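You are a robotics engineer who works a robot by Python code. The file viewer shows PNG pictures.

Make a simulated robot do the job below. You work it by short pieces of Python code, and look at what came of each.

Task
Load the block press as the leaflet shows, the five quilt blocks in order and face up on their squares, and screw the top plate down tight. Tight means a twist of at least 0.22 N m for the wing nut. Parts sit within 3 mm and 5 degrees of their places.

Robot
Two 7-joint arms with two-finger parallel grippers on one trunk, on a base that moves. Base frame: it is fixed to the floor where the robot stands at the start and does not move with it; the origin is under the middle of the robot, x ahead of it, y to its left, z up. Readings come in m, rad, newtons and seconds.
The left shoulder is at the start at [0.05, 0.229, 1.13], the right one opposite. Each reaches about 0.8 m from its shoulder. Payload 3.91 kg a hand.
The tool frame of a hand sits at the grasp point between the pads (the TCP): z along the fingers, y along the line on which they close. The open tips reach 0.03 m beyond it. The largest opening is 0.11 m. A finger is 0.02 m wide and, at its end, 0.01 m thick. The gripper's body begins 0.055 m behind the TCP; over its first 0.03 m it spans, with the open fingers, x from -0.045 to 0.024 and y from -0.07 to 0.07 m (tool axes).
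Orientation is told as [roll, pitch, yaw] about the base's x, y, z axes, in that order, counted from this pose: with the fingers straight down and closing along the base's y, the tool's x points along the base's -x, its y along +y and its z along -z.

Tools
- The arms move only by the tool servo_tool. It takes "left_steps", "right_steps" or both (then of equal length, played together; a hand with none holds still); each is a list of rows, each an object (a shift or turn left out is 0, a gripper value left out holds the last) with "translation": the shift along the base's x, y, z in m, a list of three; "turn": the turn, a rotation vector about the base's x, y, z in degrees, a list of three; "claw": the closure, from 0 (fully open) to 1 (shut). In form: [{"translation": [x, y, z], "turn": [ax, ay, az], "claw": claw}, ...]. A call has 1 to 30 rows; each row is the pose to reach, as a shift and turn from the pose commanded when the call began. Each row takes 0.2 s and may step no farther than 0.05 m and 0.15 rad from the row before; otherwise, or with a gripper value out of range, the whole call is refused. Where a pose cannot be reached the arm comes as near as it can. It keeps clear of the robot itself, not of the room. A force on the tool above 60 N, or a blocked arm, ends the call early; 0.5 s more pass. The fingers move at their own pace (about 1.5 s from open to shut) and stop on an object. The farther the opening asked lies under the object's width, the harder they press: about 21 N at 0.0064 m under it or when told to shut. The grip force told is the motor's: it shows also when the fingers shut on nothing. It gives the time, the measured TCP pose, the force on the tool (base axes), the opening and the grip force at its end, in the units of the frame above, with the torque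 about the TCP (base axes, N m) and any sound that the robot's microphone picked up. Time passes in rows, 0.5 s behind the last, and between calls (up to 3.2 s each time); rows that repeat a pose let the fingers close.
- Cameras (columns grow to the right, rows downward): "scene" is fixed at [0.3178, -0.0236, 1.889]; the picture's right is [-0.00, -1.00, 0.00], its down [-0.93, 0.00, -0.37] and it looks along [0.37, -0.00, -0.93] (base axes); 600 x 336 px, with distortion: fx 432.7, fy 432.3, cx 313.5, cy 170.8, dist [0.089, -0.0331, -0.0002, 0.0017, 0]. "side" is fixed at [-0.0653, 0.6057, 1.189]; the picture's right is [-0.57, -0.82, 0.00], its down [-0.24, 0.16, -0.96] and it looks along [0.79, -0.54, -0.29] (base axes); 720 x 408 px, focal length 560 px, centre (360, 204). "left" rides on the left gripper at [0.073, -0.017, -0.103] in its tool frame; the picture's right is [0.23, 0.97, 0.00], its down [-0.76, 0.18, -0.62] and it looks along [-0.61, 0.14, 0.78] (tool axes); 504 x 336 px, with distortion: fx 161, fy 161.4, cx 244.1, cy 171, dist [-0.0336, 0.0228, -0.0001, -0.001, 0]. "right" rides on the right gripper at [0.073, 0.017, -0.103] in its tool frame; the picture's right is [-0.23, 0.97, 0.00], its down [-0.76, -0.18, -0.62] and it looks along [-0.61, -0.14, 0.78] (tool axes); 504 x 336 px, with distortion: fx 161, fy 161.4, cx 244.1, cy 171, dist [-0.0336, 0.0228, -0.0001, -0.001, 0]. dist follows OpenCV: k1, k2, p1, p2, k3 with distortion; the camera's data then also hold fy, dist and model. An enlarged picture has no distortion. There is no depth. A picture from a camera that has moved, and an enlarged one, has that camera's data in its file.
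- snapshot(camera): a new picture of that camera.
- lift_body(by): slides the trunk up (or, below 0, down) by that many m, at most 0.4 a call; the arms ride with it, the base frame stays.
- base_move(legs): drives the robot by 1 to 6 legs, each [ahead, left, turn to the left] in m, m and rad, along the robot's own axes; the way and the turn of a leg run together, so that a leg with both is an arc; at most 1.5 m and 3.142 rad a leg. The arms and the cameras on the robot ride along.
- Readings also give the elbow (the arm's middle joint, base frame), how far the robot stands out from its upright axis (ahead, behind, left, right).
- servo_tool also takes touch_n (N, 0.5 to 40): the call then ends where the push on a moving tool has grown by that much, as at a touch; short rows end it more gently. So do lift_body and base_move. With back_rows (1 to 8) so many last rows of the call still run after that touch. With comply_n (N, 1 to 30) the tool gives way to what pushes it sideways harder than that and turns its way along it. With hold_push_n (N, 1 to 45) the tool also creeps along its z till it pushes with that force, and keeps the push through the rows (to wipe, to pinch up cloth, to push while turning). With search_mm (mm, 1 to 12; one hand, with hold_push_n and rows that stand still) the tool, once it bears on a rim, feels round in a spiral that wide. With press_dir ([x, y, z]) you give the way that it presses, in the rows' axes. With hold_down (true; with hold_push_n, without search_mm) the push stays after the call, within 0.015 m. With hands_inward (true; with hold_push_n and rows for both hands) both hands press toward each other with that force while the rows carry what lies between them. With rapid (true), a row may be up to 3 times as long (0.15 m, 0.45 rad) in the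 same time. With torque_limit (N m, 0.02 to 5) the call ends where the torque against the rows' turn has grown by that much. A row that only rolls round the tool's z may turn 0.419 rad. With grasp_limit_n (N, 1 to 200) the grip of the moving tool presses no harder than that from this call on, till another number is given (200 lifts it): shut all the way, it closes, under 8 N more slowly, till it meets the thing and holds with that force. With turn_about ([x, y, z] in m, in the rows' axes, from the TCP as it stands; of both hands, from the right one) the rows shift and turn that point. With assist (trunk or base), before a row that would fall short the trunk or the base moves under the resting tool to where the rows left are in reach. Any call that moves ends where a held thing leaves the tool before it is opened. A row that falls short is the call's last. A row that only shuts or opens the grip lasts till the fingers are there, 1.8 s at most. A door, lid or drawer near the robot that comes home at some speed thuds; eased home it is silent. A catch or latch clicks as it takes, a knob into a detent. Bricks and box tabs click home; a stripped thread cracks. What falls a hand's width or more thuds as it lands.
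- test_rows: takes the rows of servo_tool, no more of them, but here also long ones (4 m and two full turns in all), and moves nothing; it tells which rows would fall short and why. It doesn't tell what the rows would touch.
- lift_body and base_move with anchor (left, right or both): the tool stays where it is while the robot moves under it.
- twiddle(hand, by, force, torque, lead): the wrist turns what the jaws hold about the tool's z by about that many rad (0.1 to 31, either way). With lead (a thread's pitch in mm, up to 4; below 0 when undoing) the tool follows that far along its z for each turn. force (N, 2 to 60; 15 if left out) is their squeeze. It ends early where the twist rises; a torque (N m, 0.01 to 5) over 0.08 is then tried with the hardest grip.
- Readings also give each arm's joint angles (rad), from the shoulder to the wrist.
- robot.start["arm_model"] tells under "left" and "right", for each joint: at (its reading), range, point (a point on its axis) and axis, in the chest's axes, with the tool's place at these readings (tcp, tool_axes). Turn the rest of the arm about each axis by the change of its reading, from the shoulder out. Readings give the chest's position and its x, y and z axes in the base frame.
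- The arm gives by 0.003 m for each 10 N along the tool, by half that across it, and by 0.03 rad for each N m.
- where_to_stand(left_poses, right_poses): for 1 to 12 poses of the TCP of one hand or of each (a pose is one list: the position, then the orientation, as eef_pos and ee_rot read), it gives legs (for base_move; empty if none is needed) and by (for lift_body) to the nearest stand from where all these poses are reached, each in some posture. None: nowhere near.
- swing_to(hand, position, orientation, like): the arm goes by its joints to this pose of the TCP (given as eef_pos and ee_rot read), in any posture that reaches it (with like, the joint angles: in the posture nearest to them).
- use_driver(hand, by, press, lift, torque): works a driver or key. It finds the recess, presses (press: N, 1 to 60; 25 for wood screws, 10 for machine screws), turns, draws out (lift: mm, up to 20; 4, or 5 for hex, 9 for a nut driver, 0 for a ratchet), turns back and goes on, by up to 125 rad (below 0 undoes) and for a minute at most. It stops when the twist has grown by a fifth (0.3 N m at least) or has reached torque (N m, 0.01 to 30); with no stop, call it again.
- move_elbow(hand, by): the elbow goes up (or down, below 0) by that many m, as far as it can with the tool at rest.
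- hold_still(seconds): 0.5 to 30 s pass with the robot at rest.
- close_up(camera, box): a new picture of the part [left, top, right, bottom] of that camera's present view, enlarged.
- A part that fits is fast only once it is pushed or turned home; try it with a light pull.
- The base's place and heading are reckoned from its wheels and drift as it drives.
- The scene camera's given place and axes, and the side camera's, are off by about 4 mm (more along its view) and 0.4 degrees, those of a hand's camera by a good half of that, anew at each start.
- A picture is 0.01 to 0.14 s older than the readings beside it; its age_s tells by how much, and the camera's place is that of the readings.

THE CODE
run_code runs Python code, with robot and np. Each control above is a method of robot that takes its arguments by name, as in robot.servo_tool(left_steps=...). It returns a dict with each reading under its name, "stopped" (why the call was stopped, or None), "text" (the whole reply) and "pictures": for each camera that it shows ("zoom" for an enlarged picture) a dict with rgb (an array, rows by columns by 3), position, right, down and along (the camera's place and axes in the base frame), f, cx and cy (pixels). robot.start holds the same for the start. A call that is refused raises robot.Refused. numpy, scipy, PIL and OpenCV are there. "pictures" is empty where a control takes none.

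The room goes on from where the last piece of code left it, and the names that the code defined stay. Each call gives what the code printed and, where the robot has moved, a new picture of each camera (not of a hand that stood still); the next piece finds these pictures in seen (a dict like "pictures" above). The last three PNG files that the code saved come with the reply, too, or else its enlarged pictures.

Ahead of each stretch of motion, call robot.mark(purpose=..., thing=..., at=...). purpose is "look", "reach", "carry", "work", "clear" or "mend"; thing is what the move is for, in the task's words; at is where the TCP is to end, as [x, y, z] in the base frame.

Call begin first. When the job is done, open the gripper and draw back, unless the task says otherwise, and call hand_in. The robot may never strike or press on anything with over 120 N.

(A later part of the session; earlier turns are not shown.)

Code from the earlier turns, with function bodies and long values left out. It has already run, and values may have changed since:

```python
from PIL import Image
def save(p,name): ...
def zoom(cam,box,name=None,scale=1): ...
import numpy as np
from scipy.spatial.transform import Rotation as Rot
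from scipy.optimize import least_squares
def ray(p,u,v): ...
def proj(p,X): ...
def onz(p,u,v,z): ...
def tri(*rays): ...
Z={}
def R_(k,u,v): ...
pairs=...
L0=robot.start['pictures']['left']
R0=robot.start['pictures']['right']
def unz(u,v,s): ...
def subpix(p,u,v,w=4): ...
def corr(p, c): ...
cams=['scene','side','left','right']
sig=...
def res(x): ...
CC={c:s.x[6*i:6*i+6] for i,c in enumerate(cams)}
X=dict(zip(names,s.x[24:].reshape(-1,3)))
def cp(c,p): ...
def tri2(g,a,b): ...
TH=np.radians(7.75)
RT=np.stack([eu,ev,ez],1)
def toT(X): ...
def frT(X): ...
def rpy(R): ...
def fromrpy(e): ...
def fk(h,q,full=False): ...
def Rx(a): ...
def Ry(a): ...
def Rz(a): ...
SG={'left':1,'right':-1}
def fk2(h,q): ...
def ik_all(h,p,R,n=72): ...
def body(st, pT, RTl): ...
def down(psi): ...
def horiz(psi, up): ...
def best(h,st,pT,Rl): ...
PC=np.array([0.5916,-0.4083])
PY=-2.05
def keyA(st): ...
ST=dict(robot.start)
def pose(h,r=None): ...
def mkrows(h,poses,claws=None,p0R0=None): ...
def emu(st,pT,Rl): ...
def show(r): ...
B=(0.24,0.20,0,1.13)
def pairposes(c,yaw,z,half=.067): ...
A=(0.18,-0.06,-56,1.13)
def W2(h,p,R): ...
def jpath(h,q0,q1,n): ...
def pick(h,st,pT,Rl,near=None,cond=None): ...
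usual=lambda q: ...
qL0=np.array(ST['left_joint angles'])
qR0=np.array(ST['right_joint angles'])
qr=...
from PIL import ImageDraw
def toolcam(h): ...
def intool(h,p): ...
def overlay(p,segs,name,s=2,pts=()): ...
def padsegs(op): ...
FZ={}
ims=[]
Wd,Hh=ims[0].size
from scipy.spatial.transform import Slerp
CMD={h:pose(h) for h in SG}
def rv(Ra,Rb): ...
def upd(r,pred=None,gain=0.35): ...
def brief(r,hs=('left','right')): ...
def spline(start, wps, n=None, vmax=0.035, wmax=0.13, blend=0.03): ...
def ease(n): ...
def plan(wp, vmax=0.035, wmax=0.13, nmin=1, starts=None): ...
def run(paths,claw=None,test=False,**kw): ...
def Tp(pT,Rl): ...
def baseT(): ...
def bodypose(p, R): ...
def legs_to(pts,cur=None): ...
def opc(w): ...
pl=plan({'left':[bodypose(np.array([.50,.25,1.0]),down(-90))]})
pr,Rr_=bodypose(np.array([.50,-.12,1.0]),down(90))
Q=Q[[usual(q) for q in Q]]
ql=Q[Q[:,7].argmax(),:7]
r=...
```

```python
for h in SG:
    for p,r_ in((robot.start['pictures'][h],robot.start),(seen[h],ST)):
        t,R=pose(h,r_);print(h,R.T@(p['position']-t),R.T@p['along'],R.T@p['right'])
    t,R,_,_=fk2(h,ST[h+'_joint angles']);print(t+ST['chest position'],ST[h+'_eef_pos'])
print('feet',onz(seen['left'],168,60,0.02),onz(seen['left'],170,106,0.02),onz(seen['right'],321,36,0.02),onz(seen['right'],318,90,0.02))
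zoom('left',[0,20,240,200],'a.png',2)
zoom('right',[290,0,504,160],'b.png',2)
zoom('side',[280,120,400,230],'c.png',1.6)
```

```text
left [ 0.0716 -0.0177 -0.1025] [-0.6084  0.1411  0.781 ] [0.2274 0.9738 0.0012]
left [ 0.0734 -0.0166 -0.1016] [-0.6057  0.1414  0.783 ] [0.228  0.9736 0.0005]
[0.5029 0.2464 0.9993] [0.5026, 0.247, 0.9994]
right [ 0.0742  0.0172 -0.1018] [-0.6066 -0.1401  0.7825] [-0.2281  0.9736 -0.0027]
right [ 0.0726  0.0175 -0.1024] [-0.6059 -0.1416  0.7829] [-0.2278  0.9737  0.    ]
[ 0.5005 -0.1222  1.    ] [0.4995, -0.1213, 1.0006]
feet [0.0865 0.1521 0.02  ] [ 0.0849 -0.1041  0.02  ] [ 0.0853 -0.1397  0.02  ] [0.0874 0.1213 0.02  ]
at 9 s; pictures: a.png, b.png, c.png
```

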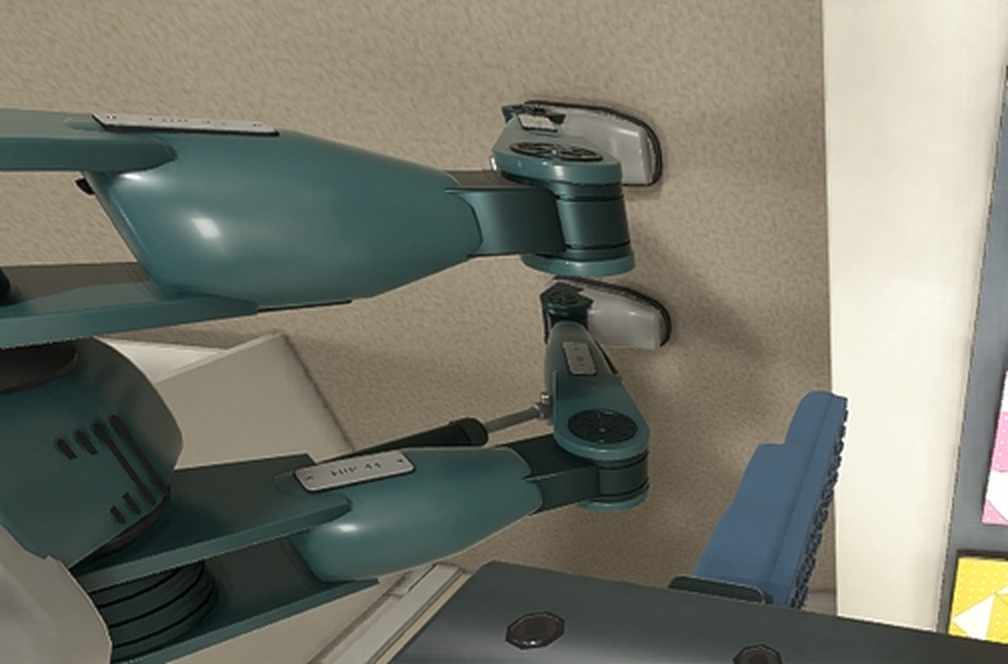

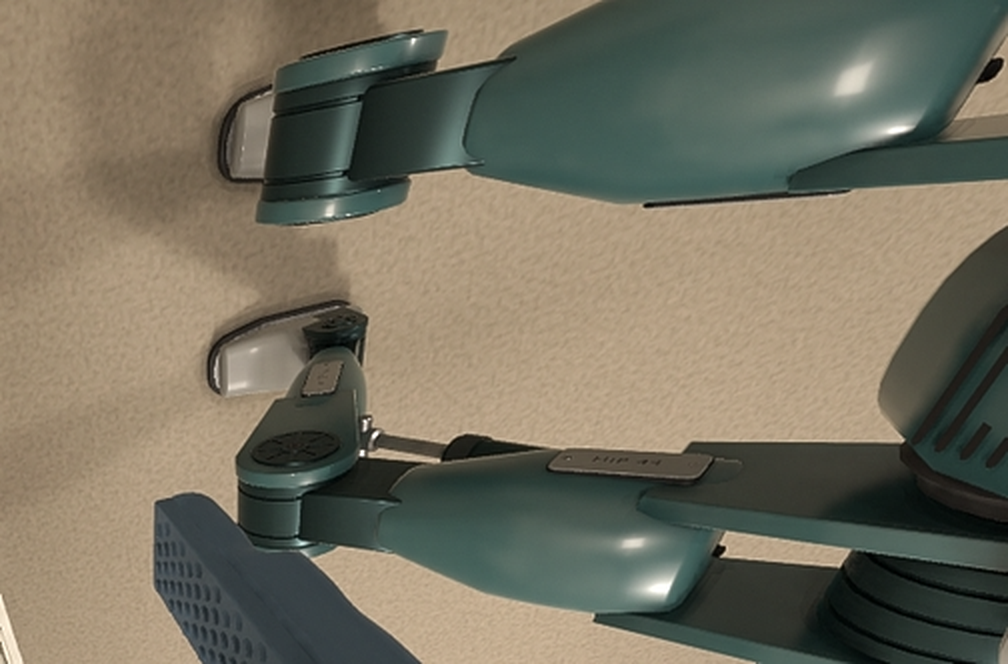

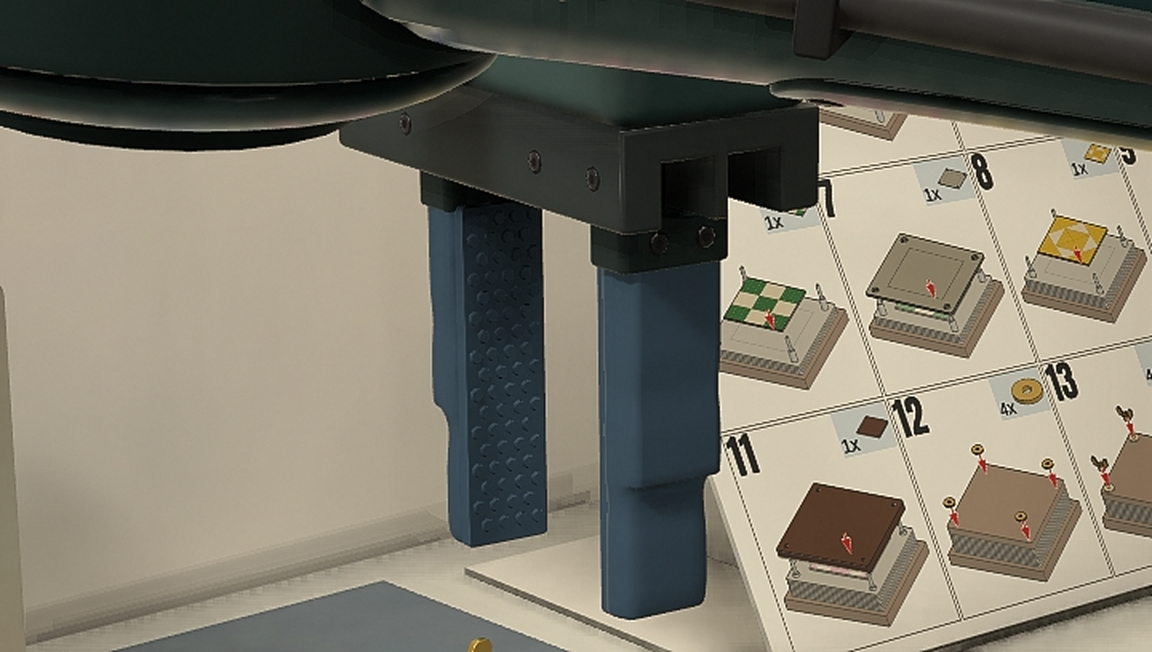

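```python
from scipy.ndimage import map_coordinates, gaussian_filter
def toolcam(h):
    s=SG[h]; pos=np.array([0.073,-0.0172*s,-0.1021]); al=np.array([-0.6066,0.1412*s,0.7823]); ri=np.array([0.2279*s,0.9737,0.0]); al/=np.linalg.norm(al); ri-=al*(ri@al); ri/=np.linalg.norm(ri)
    return pos,np.stack([ri,np.cross(al,ri),al],1)
def bestpose(h,r,pic=None):
    t1,R1=pose(h,r);t2,R2,_,_=fk2(h,r[h+'_joint angles']);C=np.array(r['chest axes']).T;t2=C@t2+r['chest position'];R2=C@R2
    ts=[t1,t2];Rs=[R1,R2];w=[1,.5];wr=[1,.3]
    if pic is not None:
        pos,A=toolcam(h);R3=np.stack([pic['right'],pic['down'],pic['along']],1)@A.T;U,_,Vt=np.linalg.svd(R3);R3=U@Vt
        ts.append(pic['position']-R3@pos);Rs.append(R3);w.append(1);wr.append(1)
    return np.average(ts,0,w),Rot.from_matrix(np.array(Rs)).mean(wr).as_matrix()
HE={h:np.zeros(6) for h in SG}
def handcam(h,p,tp,he=None):
    q=corr(intool(h,p),HE[h] if he is None else he);t,R=tp
    q['position']=t+R@q['position']
    for k in('right','down','along'): q[k]=R@q[k]
    return q
def sample(segs,step=0.004,trim=0.003):
    Xs=[];Ts=[];Ks=[]
    for a,b,k in segs:
        a,b=np.array(a,float),np.array(b,float);L=np.linalg.norm(b-a);n=max(2,int((L-2*trim)/step)+1)
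        for s in np.linspace(trim,L-trim,n): Xs.append(a+(b-a)*s/L);Ts.append((b-a)/L);Ks.append(k)
    return np.array(Xs),np.array(Ts),np.array(Ks)
def circle(c,r,n=24,k=0,a0=0,a1=2*np.pi):
    a=np.linspace(a0,a1,n,endpoint=False);return np.array(c)+r*np.c_[np.cos(a),np.sin(a),0*a],np.c_[-np.sin(a),np.cos(a),0*a],np.full(n,k)
def cat(*ms): return tuple(np.concatenate([m[i] for m in ms]) for i in range(3))
def poly(pts,k=0,z=0): return [([*pts[i],z],[*pts[(i+1)%len(pts)],z],k) for i in range(len(pts))]
def rot4(segs):
    return [(Rz(i*np.pi/2)@np.array([*a,0.]),Rz(i*np.pi/2)@np.array([*b,0.]),0) for i in range(4) for a,b in segs]
H=0.057
BM={'red':rot4([((0,0),(H,0)),((0,0),(H,H))]),
    'blu':rot4([((H/2,H/2),(H,H/2)),((H/2,H/2),(H/2,H)),((H,H/2),(H/2,0)),((H,-H/2),(H/2,0))]),
    'grn':rot4([((H/3,-H),(H/3,-H/3)),((H/3,-H/3),(H/3,H/3)),((H/3,H/3),(H/3,H))]),
    'yel':rot4([((H,0),(H/2,H/2)),((H/2,H/2),(0,H)),((H/2,-H/2),(H/2,H/2))])}
BM['pnk']=BM['grn']
BM={k:sample(v,0.004,0.005) for k,v in BM.items()}
def sq(a): return [(a,a),(-a,a),(-a,-a),(a,-a)]
PM=cat(sample(poly(sq(.0577),1)),sample(poly(sq(.09),0)))
def imgf(p):
    if '_f' not in p: p['_f']=[gaussian_filter(p['rgb'][:,:,i].astype(float),0.8) for i in range(3)]
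    return p['_f']
def measure(p,cam,Xw,Tw,K,w=8,thr=6):
    uv=proj(cam,Xw);t=proj(cam,Xw+1e-4*Tw)-uv;t/=np.linalg.norm(t,axis=1,keepdims=True);n=np.c_[-t[:,1],t[:,0]]
    Hh,Ww=p['rgb'].shape[:2];s=np.arange(-w-2,w+2.01,0.5)
    ok=(uv[:,0]>3)&(uv[:,0]<Ww-4)&(uv[:,1]>3)&(uv[:,1]<Hh-4)&((Xw-cam['position'])@cam['along']>0.02)
    prof=np.zeros((3,len(uv),len(s)))
    for o in(-1.5,0,1.5):
        g=uv[:,None]+n[:,None]*s[None,:,None]+o*t[:,None]
        for i,f in enumerate(imgf(p)): prof[i]+=map_coordinates(f,[g[...,1],g[...,0]],order=1,mode='nearest')/3
    gr=np.gradient(prof,0.5,axis=2);edge=np.sqrt((gr**2).mean(0));lum=prof.mean(0);glum=gr.mean(0)
    ridge=np.zeros_like(lum);ridge[:,5:-5]=(np.minimum(lum[:,:-10],lum[:,10:])*.3+.35*(lum[:,:-10]+lum[:,10:])-lum[:,5:-5])/2
    sc_=np.where((K==1)[:,None],ridge,np.where((K==2)[:,None],glum,np.where((K==3)[:,None],-glum,edge)))
    sw=sc_*np.exp(-.5*(s/(1.2*w))**2);sw[:,:4]=-1;sw[:,-4:]=-1
    j=sw.argmax(1);j=np.clip(j,1,len(s)-2);ii=np.arange(len(uv));a,b,c=sc_[ii,j-1],sc_[ii,j],sc_[ii,j+1]
    den=a-2*b+c;d=np.where(den<-1e-9,.5*(a-c)/np.where(den<-1e-9,den,-1),0);ok&=(b>thr)&(np.abs(d)<=1)
    off=s[j]+.5*np.clip(d,-1,1)
    return ok,uv+n*off[:,None],n
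def fit(scenefn,x0,prior,ws=(10,5,3),sig=0.35,thr=6,verbose=True,extra=None):
    # scenefn(x)-> list of (pic,cam,Xw,Tw,K)
    x=np.array(x0,float)
    for w in ws:
        M=[measure(p,c,Xw,Tw,K,w,thr) for p,c,Xw,Tw,K in scenefn(x)]
        def rs(x,split=False):
            r=[(((proj(c,Xw[ok])-m[ok])*n[ok]).sum(1)/sig if ok.any() else np.zeros(0)) for (p,c,Xw,Tw,K),(ok,m,n) in zip(scenefn(x),M)]
            if split: return r
            r=np.concatenate(r);cs=max(1.0,w/3);r=np.sign(r)*cs*np.sqrt(np.log1p((r/cs)**2))
            return np.r_[r,prior(x)]
        s=least_squares(rs,x,x_scale=1e-3,max_nfev=25);x=s.x
    rr=rs(x,True)
    if verbose: print('fit:',[(int((np.abs(r)<2).sum()),len(r),round(float(np.median(np.abs(r))*sig),2) if len(r) else None) for r in rr])
    J=s.jac;cov=np.linalg.pinv(J.T@J)
    return x,np.sqrt(np.diag(cov))
def place(m,t,R,s=1): return m[0]*s@R.T+t,m[1]@R.T,m[2]
def zoomat(cam,c,pts,margin=4,name=None):
    uv=proj(c,np.array(pts));lo=uv.min(0)-margin;hi=uv.max(0)+margin;Hh,Ww=c['rgb'].shape[:2]
    cen=(lo+hi)/2;half=max((hi[0]-lo[0])/2,(hi[1]-lo[1])/2*Ww/Hh,Ww/12);half=min(half,Ww/2);hv=np.array([half,half*Hh/Ww]);cen=np.clip(cen,hv,[Ww,Hh]-hv)
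    return zoom(cam,[int(round(v)) for v in np.r_[cen-hv,cen+hv]],name)
def showfit(items,name,s=2,cols=2):
    by={}
    for p,c,Xw,Tw,K in items: by.setdefault(id(p),[p,[]])[1].append(proj(c,Xw))
    ims=[]
    for p,u in by.values():
        im=Image.fromarray(p['rgb']).resize((int(p['rgb'].shape[1]*s),int(p['rgb'].shape[0]*s)),Image.LANCZOS);d=ImageDraw.Draw(im)
        for a,b in (np.concatenate(u)+.5)*s-.5: d.ellipse([a-1,b-1,a+1,b+1],fill=(255,0,255))
        ims.append(im)
    cols=min(cols,len(ims));w=max(i.width for i in ims);h=max(i.height for i in ims);o=Image.new('RGB',(w*cols,h*((len(ims)+cols-1)//cols)))
    for k,i in enumerate(ims): o.paste(i,(w*(k%cols),h*(k//cols)))
    o.save(name)
BL=['red','blu','grn','yel','pnk']
OBJ={b:np.r_[np.mean([X[b+'_'+k] for k in('FL','FR','NR','NL')],0),np.radians(7.8)] for b in BL}
OBJ['press']=np.array([.6413,-.3248,.7998,np.radians(5.7)])
def corners(o,a=.057): return [Rz(o[3])@[x,y,0]+o[:3] for x,y in sq(a)]
TP={('left',0):bestpose('left',robot.start,L0),('right',0):bestpose('right',robot.start,R0),('left',1):bestpose('left',ST,seen['left']),('right',1):bestpose('right',ST,seen['right'])}
V=[]
for b in ['red','blu','grn','pnk']: V.append(('left',1,zoomat('left',seen['left'],corners(OBJ[b])),[b]))
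V.append(('right',1,zoomat('right',seen['right'],corners(OBJ['yel'])),['yel']))
V.append(('right',1,zoom('right',[30,0,210,120]),['press']))
V+=[('left',0,Z['l_a'],['yel','pnk','blu']),('left',0,Z['l_b'],['press']),('right',0,Z['r_a'],['blu','red','yel']),('right',0,Z['r_b'],['press'])]
V+=[('scene',0,Z['sc_blk'],BL),('scene',0,Z['sc_press'],['press']),('side',0,Z['sd_blk'],BL),('side',0,Z['sd_press'],['press'])]
FZ1={('left',1):zoomat('left',seen['left'],[TP['left',1][0]+TP['left',1][1]@[0,y,.02] for y in(-.035,.035)])}
for h in SG: HE[h]=CC[h].copy()
its=[]
for c,k,p,os_ in V:
    cam=cp(c,p) if c in('scene','side') else handcam(c,p,TP[c,k])
    for o in os_: its.append((p,cam,*place(PM if o=='press' else BM[o],OBJ[o][:3],Rz(OBJ[o][3]))))
showfit(its[:6],'a.png',1,3)
```

```text
at 9 s; pictures: a.png
```

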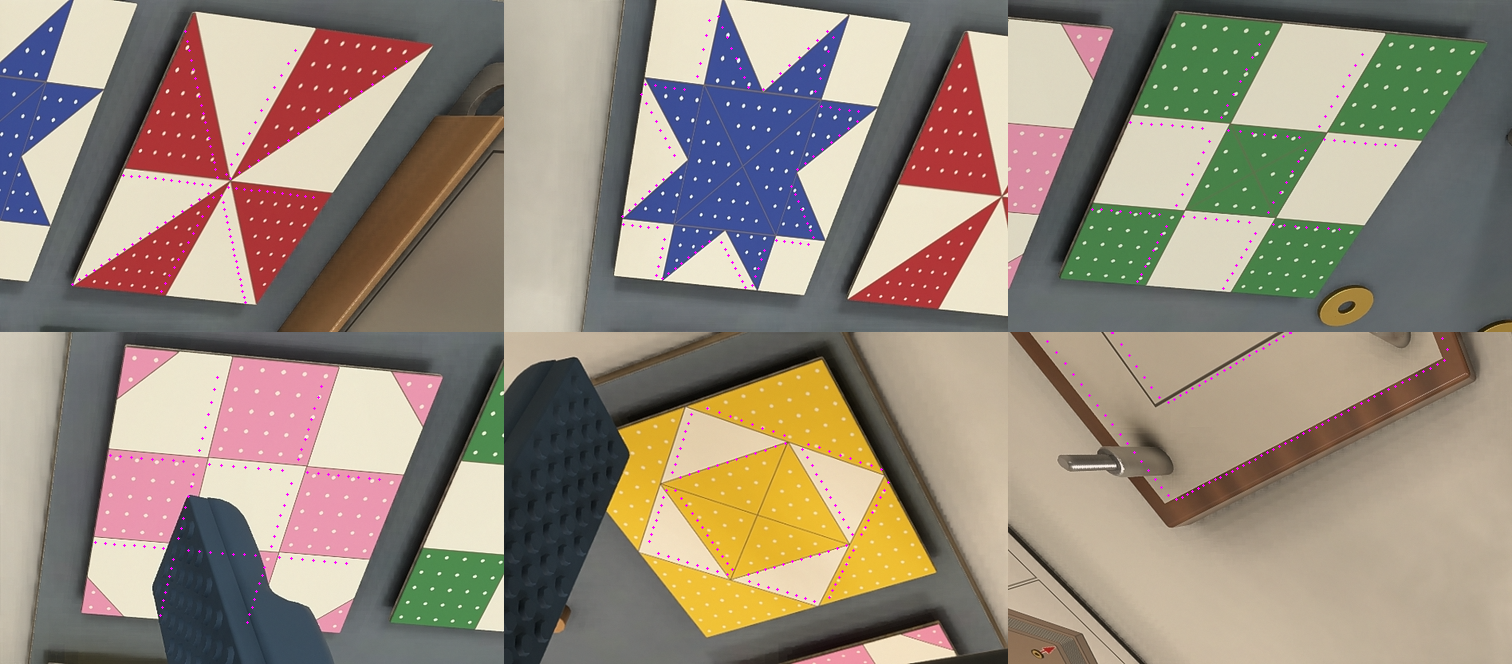

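```python
ON=BL+['press'];TK=list(TP)
FC={('left',-1):[(554,108),(554,346)],('left',1):[(539,126),(435,318)],('right',-1):[(453,152),(558,347)],('right',1):[(475,124),(473,366)]}
def dpose(tp,d): return tp[0]+d[:3],Rot.from_rotvec(d[3:]).as_matrix()@tp[1]
def unpack(x):
    C={c:x[6*i:6*i+6] for i,c in enumerate(cams)};o=x[24:48].reshape(6,4);d=x[48:72].reshape(4,6);return C,dict(zip(ON,o)),dict(zip(TK,d)),x[72:]
def scn(x):
    C,O,D,e=unpack(x);out=[]
    for c,k,p,os_ in V:
        cam=corr(p,C[c]) if c in('scene','side') else handcam(c,p,dpose(TP[c,k],D[c,k]),C[c])
        for o in os_: out.append((p,cam,*place(PM if o=='press' else BM[o],O[o][:3],Rz(O[o][3]),1+(e[1] if o=='press' else e[0]))))
    return out
def pri(x):
    C,O,D,e=unpack(x);r=[C[c]/sig[c] for c in cams]+[d/np.array([.0005]*3+[.001]*3) for d in D.values()]
    z=np.array([O[b][2] for b in BL]);r.append((z-z.mean())/.00005);r.append(e/np.array([.01,.005,.002,.001,.001]))
    for (h,sy),cs in FC.items():
        cam=corr(intool(h,FZ[h,sy]),C[h])
        for sx,uv in zip((1,-1),cs): r.append((proj(cam,[sx*(.01+e[4]),sy*(.055+e[2]),.03+e[3]])[0]-unz(*uv,2))/1.5)
    return np.concatenate(r)
x0=np.r_[np.concatenate([CC[c] for c in cams]),np.concatenate([OBJ[o] for o in ON]),np.zeros(24),np.zeros(5)]
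xc,sd=fit(scn,x0,pri,ws=(14,9,5,3),sig=0.5)
C,O,D,e=unpack(xc);Cs,Os,_,es=unpack(sd)
for c in cams: print(c,C[c]*1000,Cs[c]*1000)
for o in ON: print(o,toT(O[o][:3]),np.degrees(O[o][3]),Os[o]*1000)
print({k:(v*1000).round(1) for k,v in D.items()},e,es)
showfit(scn(xc)[:6],'a.png',1,3)
```

```text
fit: [(120, 120, 0.14), (104, 104, 0.18), (90, 90, 0.29), (52, 67, 0.47), (97, 112, 0.58), (85, 85, 0.19), (112, 112, 0.3), (90, 90, 0.27), (104, 104, 0.05), (241, 245, 0.11), (104, 104, 0.06), (105, 106, 0.05), (77, 87, 0.28), (214, 220, 0.15), (120, 120, 0.07), (104, 104, 0.07), (90, 90, 0.12), (112, 112, 0.37), (90, 90, 0.4), (282, 286, 0.17), (120, 120, 0.07), (104, 104, 0.1), (90, 90, 0.06), (112, 112, 0.29), (90, 90, 0.3), (269, 269, 0.08)]
scene [-0.8024 -0.2314 -0.9554  7.5     0.2748 -5.3717] [0.8496 1.2316 1.6462 1.0468 0.7701 0.9275]
side [ 1.1695  1.5787  2.833  -3.1625 -1.264  -1.2161] [0.8166 0.9246 1.2738 0.2827 0.9691 0.3315]
left [-0.9678  2.2081 -0.3433 -2.2474  0.5911  2.3548] [0.1932 0.5251 0.9668 0.8343 0.9334 0.934 ]
right [ 0.7122 -0.553   3.6085 -4.3888 -0.3094  2.1729] [0.1964 0.5244 0.9459 0.8363 0.9681 0.9637]
red [0.7596 0.2441 0.8001] 7.773776813027353 [0.5593 0.5903 0.9576 1.087 ]
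blu [0.6196 0.244  0.8001] 7.8075587579055785 [0.4432 0.51   0.9556 1.0688]
grn [0.7586 0.1022 0.8001] 7.786042484107761 [0.5238 0.4786 0.9571 1.2252]
yel [ 0.6147 -0.0492  0.8001] 7.79825630042999 [0.3847 0.3418 0.956  1.6629]
pnk [0.6256 0.0947 0.8001] 7.771070294433424 [0.3982 0.3848 0.9565 1.352 ]
press [ 0.594  -0.4077  0.8   ] 5.675920319064429 [0.5568 0.6373 0.9622 1.0106]
{('left', 0): array([ 0.4,  0.4,  0.3, -0.4, -0. ,  0.1]), ('right', 0): array([0.3, 0.1, 0.1, 0.6, 0.9, 0.3]), ('left', 1): array([-0.8, -0.1, -0.1, -0.1, -0.7, -0.3]), ('right', 1): array([ 0.1, -0.5, -0.2,  1.4, -0.6, -0.6])} [-0.0011  0.0007  0.001  -0.0001 -0.0002] [0.0015 0.0015 0.0003 0.0008 0.0001]
at 9 s; pictures: a.png
```

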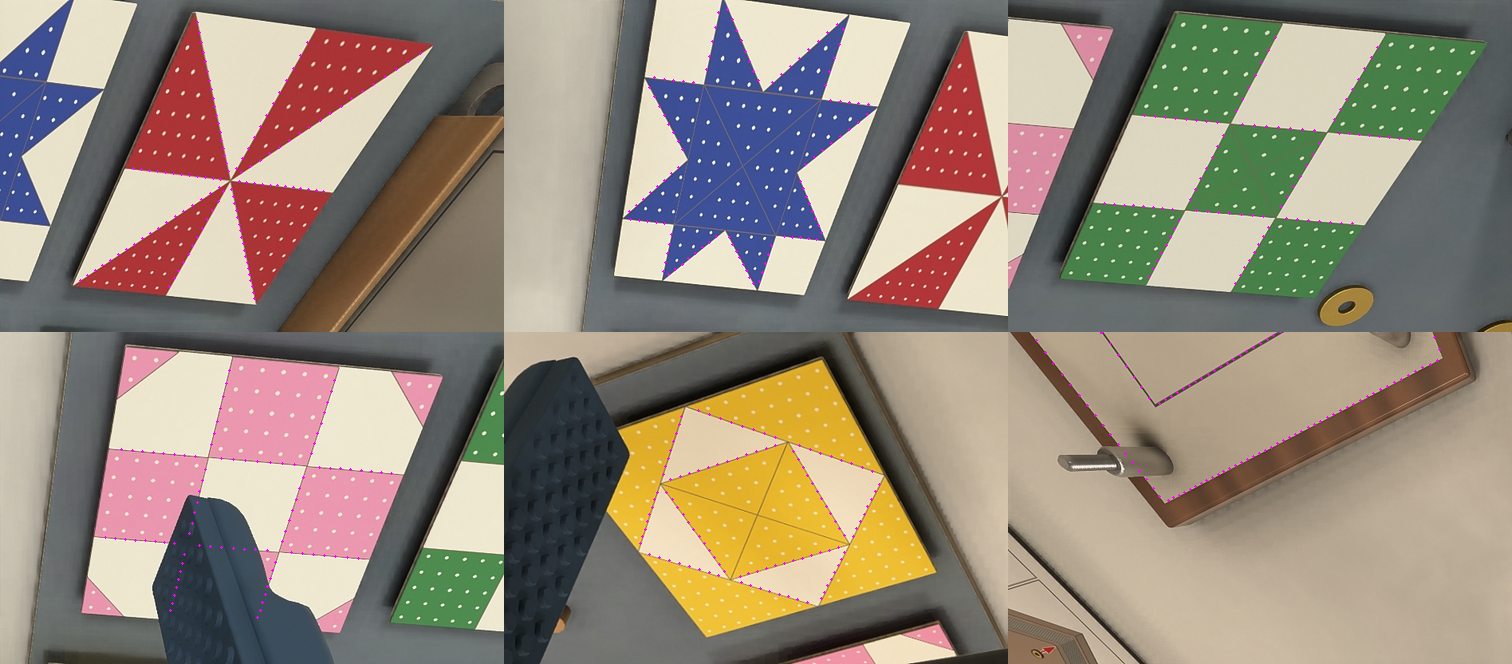

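```python
for c in cams: CC[c]=C[c].copy()
for h in SG: HE[h]=C[h].copy()
for o in ON: OBJ[o]=O[o].copy()
for k,(g,a,b) in pairs.items():
    X[k],e_=tri2(g,a,b)
    if k[0] in 'whnmps' and k[:3] not in('pnk','sq_'): print(k,toT(X[k]),round(e_[0]*2000,1))
PC=toT(OBJ['press'][:3])[:2];PY=np.degrees(OBJ['press'][3]-TH);print(PC,PY)
L=legs_to([(0.18,0.20,0)]);print(L)
robot.mark(purpose='reach',thing='red pinwheel quilt block',at=list(map(float,frT([.75,.311,.825]))))
r=upd(robot.base_move(legs=L));brief(r);print(baseT())
```

```text
st_FL [ 0.6714 -0.3356  0.8556] 0.2
st_FR [ 0.6657 -0.4848  0.8557] 0.3
st_NL [ 0.5218 -0.3301  0.8557] 0.1
st_NR [ 0.5164 -0.48    0.8556] 0.0
mat_NL [0.5508 0.3181 0.787 ] 1.0
mat_NR [ 0.5507 -0.1208  0.7876] 0.4
h_TL [0.8578 0.2843 0.9532] 0.6
h_TR [0.8581 0.1343 0.9531] 0.1
sqb_TL [0.8578 0.2666 0.9352] 0.4
sqb_TR [0.8577 0.1514 0.9355] 0.1
h_BR [0.8567 0.1341 0.8047] 0.1
h_BL [0.8574 0.2849 0.8036] 0.6
w1 [0.9219 0.0237 0.7906] 0.0
w2 [ 0.8682 -0.0028  0.7904] 0.0
w3 [0.8414 0.0358 0.7906] 0.2
w4 [ 0.7851 -0.0235  0.7994] 0.2
n1 [ 0.8749 -0.0556  0.7971] 0.3
n2 [ 0.847  -0.0591  0.7972] 0.0
n3 [ 0.7634 -0.0559  0.7972] 0.3
n4 [ 0.7176 -0.0784  0.7967] 0.1
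peg2 [ 0.784  -0.0679  0.8025] 0.7
peg3 [ 0.7341 -0.0231  0.8024] 0.9
peg4 [ 0.7342 -0.0681  0.8025] 1.1
[ 0.594  -0.4077] -2.074079680935571
[[0.16612632369527233, 0.21360075105898643, 0.13426301702956053]]
t 11.4 stopped: None | base [0.1526, 0.2222, 0.123] chest z 1.1301
  left T [0.6878 0.4383 0.9989] rot [-0.003, -0.003, -1.448] F [-0.3, -1.1, -0.4] Tq [-0.01, 0.01, 0.03] op 0.0506 0.1 q [1.735, 0.819, -1.62, 1.585, 1.688, -1.639, -0.799]
  right T [0.6802 0.0696 1.0006] rot [0.001, 0.002, 1.693] F [0.5, -0.5, -0.5] Tq [0.02, -0.01, 0.01] op 0.1101 0.0 q [1.976, 0.469, -1.963, 1.534, 1.941, -1.398, -0.611]
[ 0.1812  0.1996 -0.7026]
at 11 s; pictures: scene, right, left, side
```

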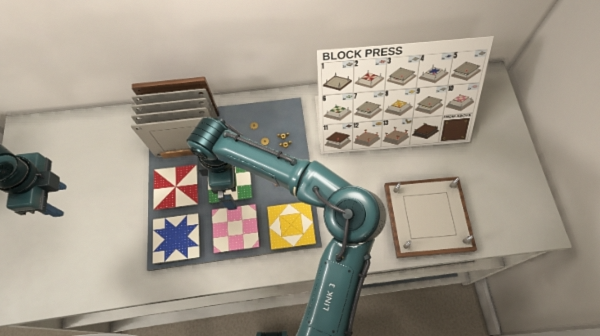

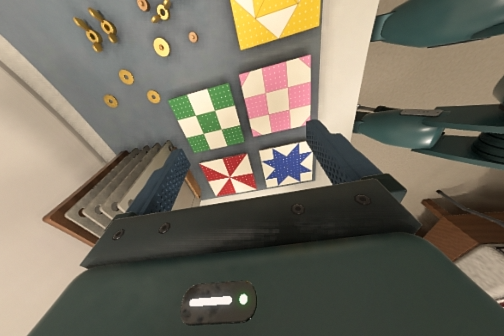

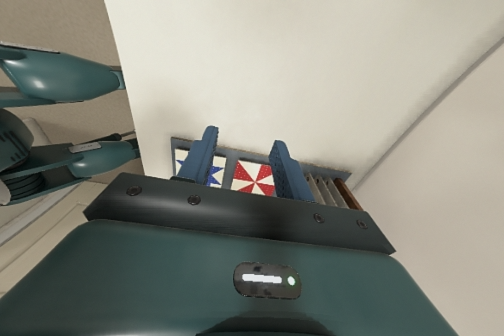

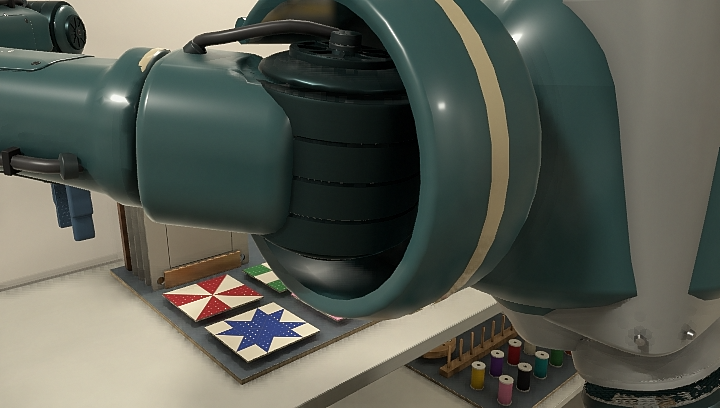

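```python
DR=np.zeros(3)
def o2w(tp,dr=None):
    dr=DR if dr is None else dr;R=Rz(dr[2]);return R@tp[0]+[dr[0],dr[1],0],R@tp[1]
def w2o(tp):
    R=Rz(-DR[2]);return R@(tp[0]-[DR[0],DR[1],0]),R@tp[1]
def Wp(pT,Rl): return w2o((frT(np.array(pT,float)),RT@Rl))
def baseW():
    x,y,t=ST['robot x, y, heading'];p,_=o2w((np.array([x,y,0]),np.eye(3)));u,v,_=toT(p);return np.array([u,v,np.degrees(t+DR[2]-TH)])
def now(h):
    r=robot.snapshot(camera=h);p=r['pictures'][h];tp=bestpose(h,ST,p);return p,tp
MODEL={b:BM[b] for b in BL};MODEL['press']=PM
def omodel(o,x=None):
    x=OBJ[o] if x is None else x;return place(MODEL[o],x[:3],Rz(x[3]))
def grab(req):
    # req: {hand:[(objects to frame, objects to fit)]}
    vs=[];tps={}
    for h,l in req.items():
        p,tp=now(h);tps[h]=tp;cam=handcam(h,p,o2w(tp))
        for os_ in l:
            pts=np.concatenate([omodel(o)[0] for o in os_]);uv=proj(cam,pts);ok=(uv[:,0]>0)&(uv[:,0]<504)&(uv[:,1]>0)&(uv[:,1]<225)&((pts-cam['position'])@cam['along']>.03)
            if ok.sum()>8: vs.append((h,zoomat(h,cam,pts[ok],6),os_))
    return vs,tps
def visible(h,tp,Xw,op):
    # drop points hidden by the hand's own body or fingers
    t,R=tp;Xt=(Xw-t)@R;c=toolcam(h)[0];ok=np.ones(len(Xw),bool)
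    for lo,hi in [([-.05,-.074,-.09],[.026,.074,-.053]),([-.012,op/2-.001,-.06],[.012,op/2+.017,.032]),([-.012,-op/2-.017,-.06],[.012,-op/2+.001,.032])]:
        d=Xt-c;d[np.abs(d)<1e-9]=1e-9;a=(np.array(lo)-c)/d;b=(np.array(hi)-c)/d;t0=np.minimum(a,b).max(1);t1=np.maximum(a,b).min(1);ok&=~((t0<t1)&(t0<1)&(t1>0))
    return ok
def localize(req,ws=(22,12,6,3),name='a.png',sp=(.01,.01,.02)):
    global DR
    vs,tps=grab(req);hs=list(tps);d0=DR.copy();bx=np.array([*ST['robot x, y, heading'][:2],0])
    ms=[[tuple(a[visible(h,o2w(tps[h]),omodel(o)[0],ST[h+'_opening'])] for a in omodel(o)) for o in os_] for h,p,os_ in vs]
    def drx(x): return np.r_[d0[:2]+x[:2]+(Rz(d0[2])@bx-Rz(d0[2]+x[2])@bx)[:2],d0[2]+x[2]]
    def scn(x):
        out=[]
        for (h,p,os_),m in zip(vs,ms):
            i=hs.index(h);cam=handcam(h,p,o2w(dpose(tps[h],x[3+6*i:9+6*i]),drx(x)))
            out+=[(p,cam,*mm) for mm in m if len(mm[0])]
        return out
    sg=np.r_[sp,([.0005]*3+[.0012]*3)*len(hs)]
    x,sd=fit(scn,np.zeros(len(sg)),lambda x:x/sg,ws=ws,sig=.5);DR=drx(x)
    print('drift step mm/mrad',(x[:3]*1000).round(1),'hand',[(x[3+6*i:9+6*i]*1000).round(1) for i in range(len(hs))],'base',baseW())
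    if name: showfit(scn(x),name,1,3)
    for i,h in enumerate(hs): CMD[h]=dpose(tps[h],x[3+6*i:9+6*i])
    return vs,tps,x
LOG=[]
LOG.append(localize({'right':[['grn'],['pnk'],['red','blu']],'left':[['red','blu']]}))
```

```text
fit: [(83, 90, 0.18), (68, 90, 0.47), (107, 107, 0.1), (88, 88, 0.12), (77, 77, 0.07), (22, 22, 0.05)]
drift step mm/mrad [0.9 0.5 4.5] hand [array([-0.3,  0.1, -0.3, -1.5,  0.3,  0.6]), array([ 0.3, -0.1,  0.5, -0.4, -0.4, -0.1])] base [ 0.1822  0.1999 -0.4464]
at 11 s; pictures: a.png
```

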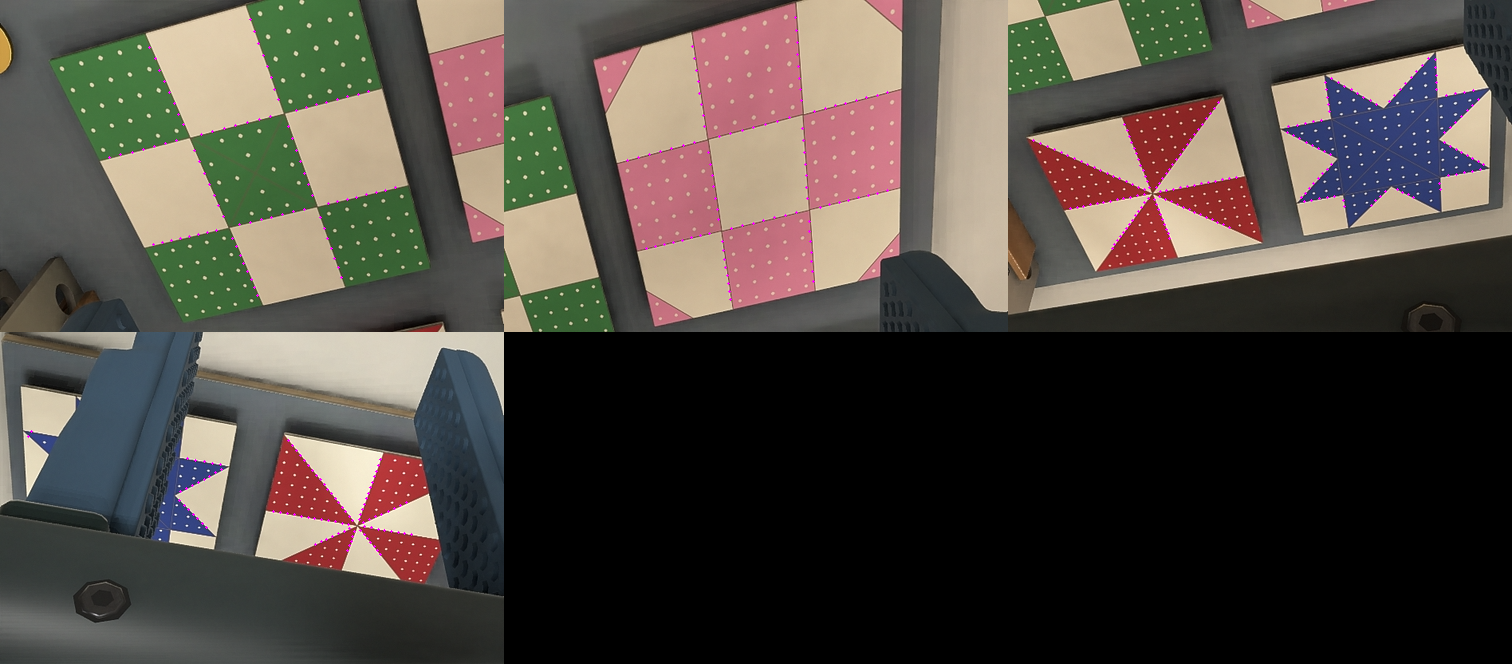

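```python
def objT(o): return toT(OBJ[o][:3]),np.degrees(OBJ[o][3]-TH)
def pairW(c,yaw,z,half):
    a,b=pairposes(c,yaw,z,half);return Wp(*a),Wp(*b)
def pairplan(lst,**kw):
    ps=[pairW(*a) for a in lst];return plan({'left':[p[0] for p in ps],'right':[p[1] for p in ps]},**kw)
c,yw=objT('red');gc=c[:2]+[-.008,0]
pl=pairplan([(gc,yw,.875,.073),(gc,yw,.842,.071)],vmax=.025);print(len(pl['left']))
run(pl,test=True)
robot.mark(purpose='reach',thing='red pinwheel quilt block',at=list(map(float,pairW(gc,yw,.825,.071)[0][0])))
r=run(pl,claw={'left':opc(.05),'right':opc(.05)});brief(r)
LOG.append(localize({'right':[['grn'],['red']],'left':[['red']]},ws=(16,8,4,3),sp=(.001,.001,.002)))
for h in SG: print(h,toT(o2w(CMD[h])[0]),np.degrees(rpy(RT.T@o2w(CMD[h])[1])))
```

```text
12
test: every row is in reach
t 14.2 stopped: None | base [0.1528, 0.2226, 0.123] chest z 1.1361
  left T [0.7518 0.3123 0.842 ] rot [-0.001, -0.002, -1.438] F [0.6, 0.8, 0.4] Tq [-0.02, -0.04, -0.03] op 0.0506 0.0 q [1.44, 0.349, -1.691, 1.127, 1.531, -1.367, -0.771]
  right T [0.7527 0.1716 0.8409] rot [-0.001, 0.0, 1.704] F [0.0, -0.3, -0.1] Tq [0.01, 0.0, 0.03] op 0.05 0.1 q [1.555, 0.019, -1.979, 0.883, 1.826, -1.246, -0.756]
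   ["left joints allow a turn about the tool's z of: [2.094, -3.665]", "right joints allow a turn about the tool's z of: [3.84, -2.269]"]
fit: [(54, 68, 0.25), (29, 29, 0.4), (30, 30, 0.32)]
drift step mm/mrad [-0.8  0.2 -0.6] hand [array([-0.1,  0.2, -0.5, -1. , -1.1, -0.8]), array([-0.1, -0.1,  0.1, -0. ,  0.9,  0.3])] base [ 0.1817  0.2006 -0.4833]
left [0.7517 0.3148 0.842 ] [ -0.0662  -0.1315 -89.8881]
right [0.7525 0.1742 0.841 ] [-0.1772  0.0359 90.0372]
at 14 s; pictures: scene, right, left, side, a.png
```

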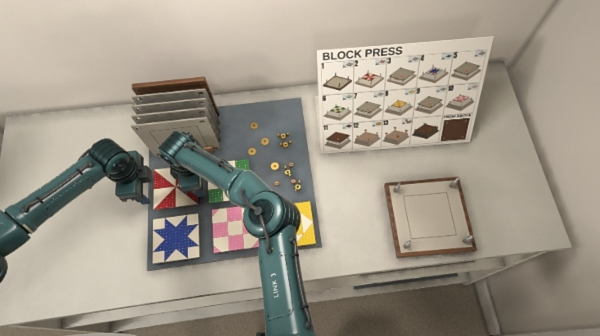

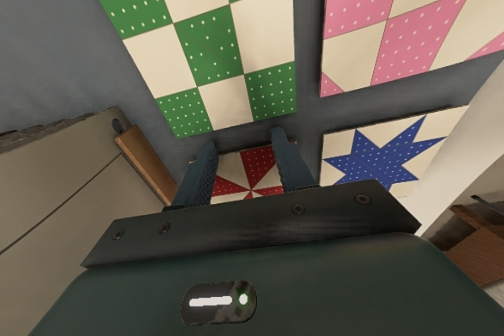

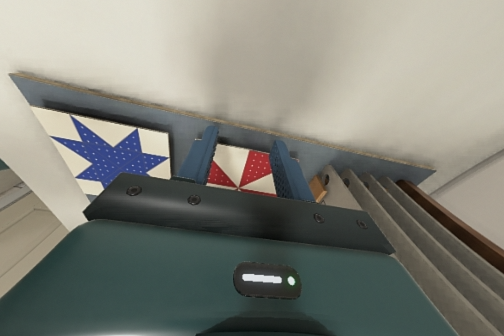

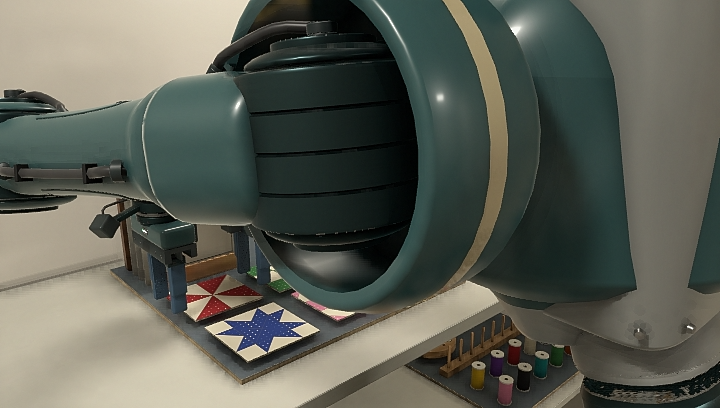

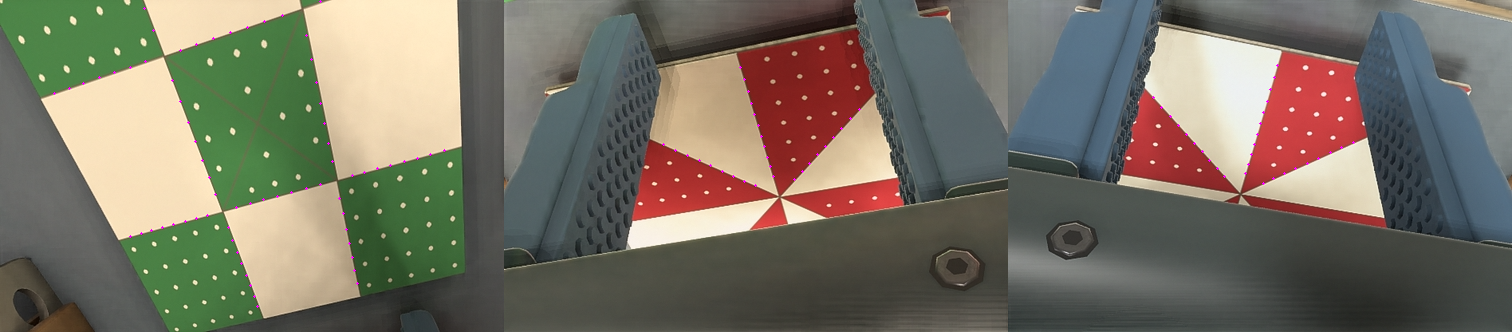

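```python
ZG=.8245
pl=pairplan([(gc,yw,ZG,.071),(gc,yw,ZG,.068)],vmax=.008);print(len(pl['left']))
r=run(pl);brief(r)
def still(n,hs=('left','right')): return {h:[CMD[h]]*n for h in hs}
def mid(): return [float(x) for x in (CMD['left'][0]-CMD['right'][0])/2]
robot.mark(purpose='work',thing='red pinwheel quilt block',at=list(map(float,pairW(gc,yw,ZG,.067)[0][0])))
r=run(still(4),hands_inward=True,hold_push_n=5,turn_about=mid());brief(r)
zoom('right',[180,115,330,215],'a.png',2);zoom('left',[175,110,325,210],'b.png',2);zoom('side',[140,250,290,335],'c.png',1.6)
```

```text
5
t 15.7 stopped: None | base [0.1528, 0.2226, 0.123] chest z 1.1361
  left T [0.7515 0.3101 0.8249] rot [-0.001, -0.002, -1.438] F [0.3, -0.3, 1.1] Tq [0.05, 0.0, 0.02] op 0.0506 0.0 q [1.407, 0.33, -1.695, 1.093, 1.513, -1.34, -0.784]
  right T [0.7501 0.1726 0.8251] rot [-0.001, 0.0, 1.703] F [-0.3, -0.2, -0.5] Tq [-0.03, 0.0, -0.03] op 0.05 0.0 q [1.522, 0.01, -1.981, 0.864, 1.808, -1.227, -0.757]
   ["left joints allow a turn about the tool's z of: [2.094, -3.84]", "right joints allow a turn about the tool's z of: [3.84, -2.269]"]
t 16.6 stopped: None | base [0.1528, 0.2226, 0.123] chest z 1.1361
  left T [0.753  0.3078 0.8244] rot [-0.001, 0.005, -1.435] F [0.4, 5.7, 0.3] Tq [0.12, 0.04, -0.04] op 0.0506 0.0 q [1.407, 0.321, -1.695, 1.086, 1.508, -1.347, -0.773]
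  right T [0.7512 0.1747 0.8251] rot [-0.004, 0.006, 1.704] F [-0.2, -4.9, 1.6] Tq [-0.12, 0.01, 0.13] op 0.05 0.6 q [1.518, -0.003, -1.981, 0.848, 1.805, -1.236, -0.761]
   ["left joints allow a turn about the tool's z of: [2.094, -3.84]", "right joints allow a turn about the tool's z of: [3.84, -2.269]"]
at 17 s; pictures: scene, right, left, side, a.png, b.png, c.png
```

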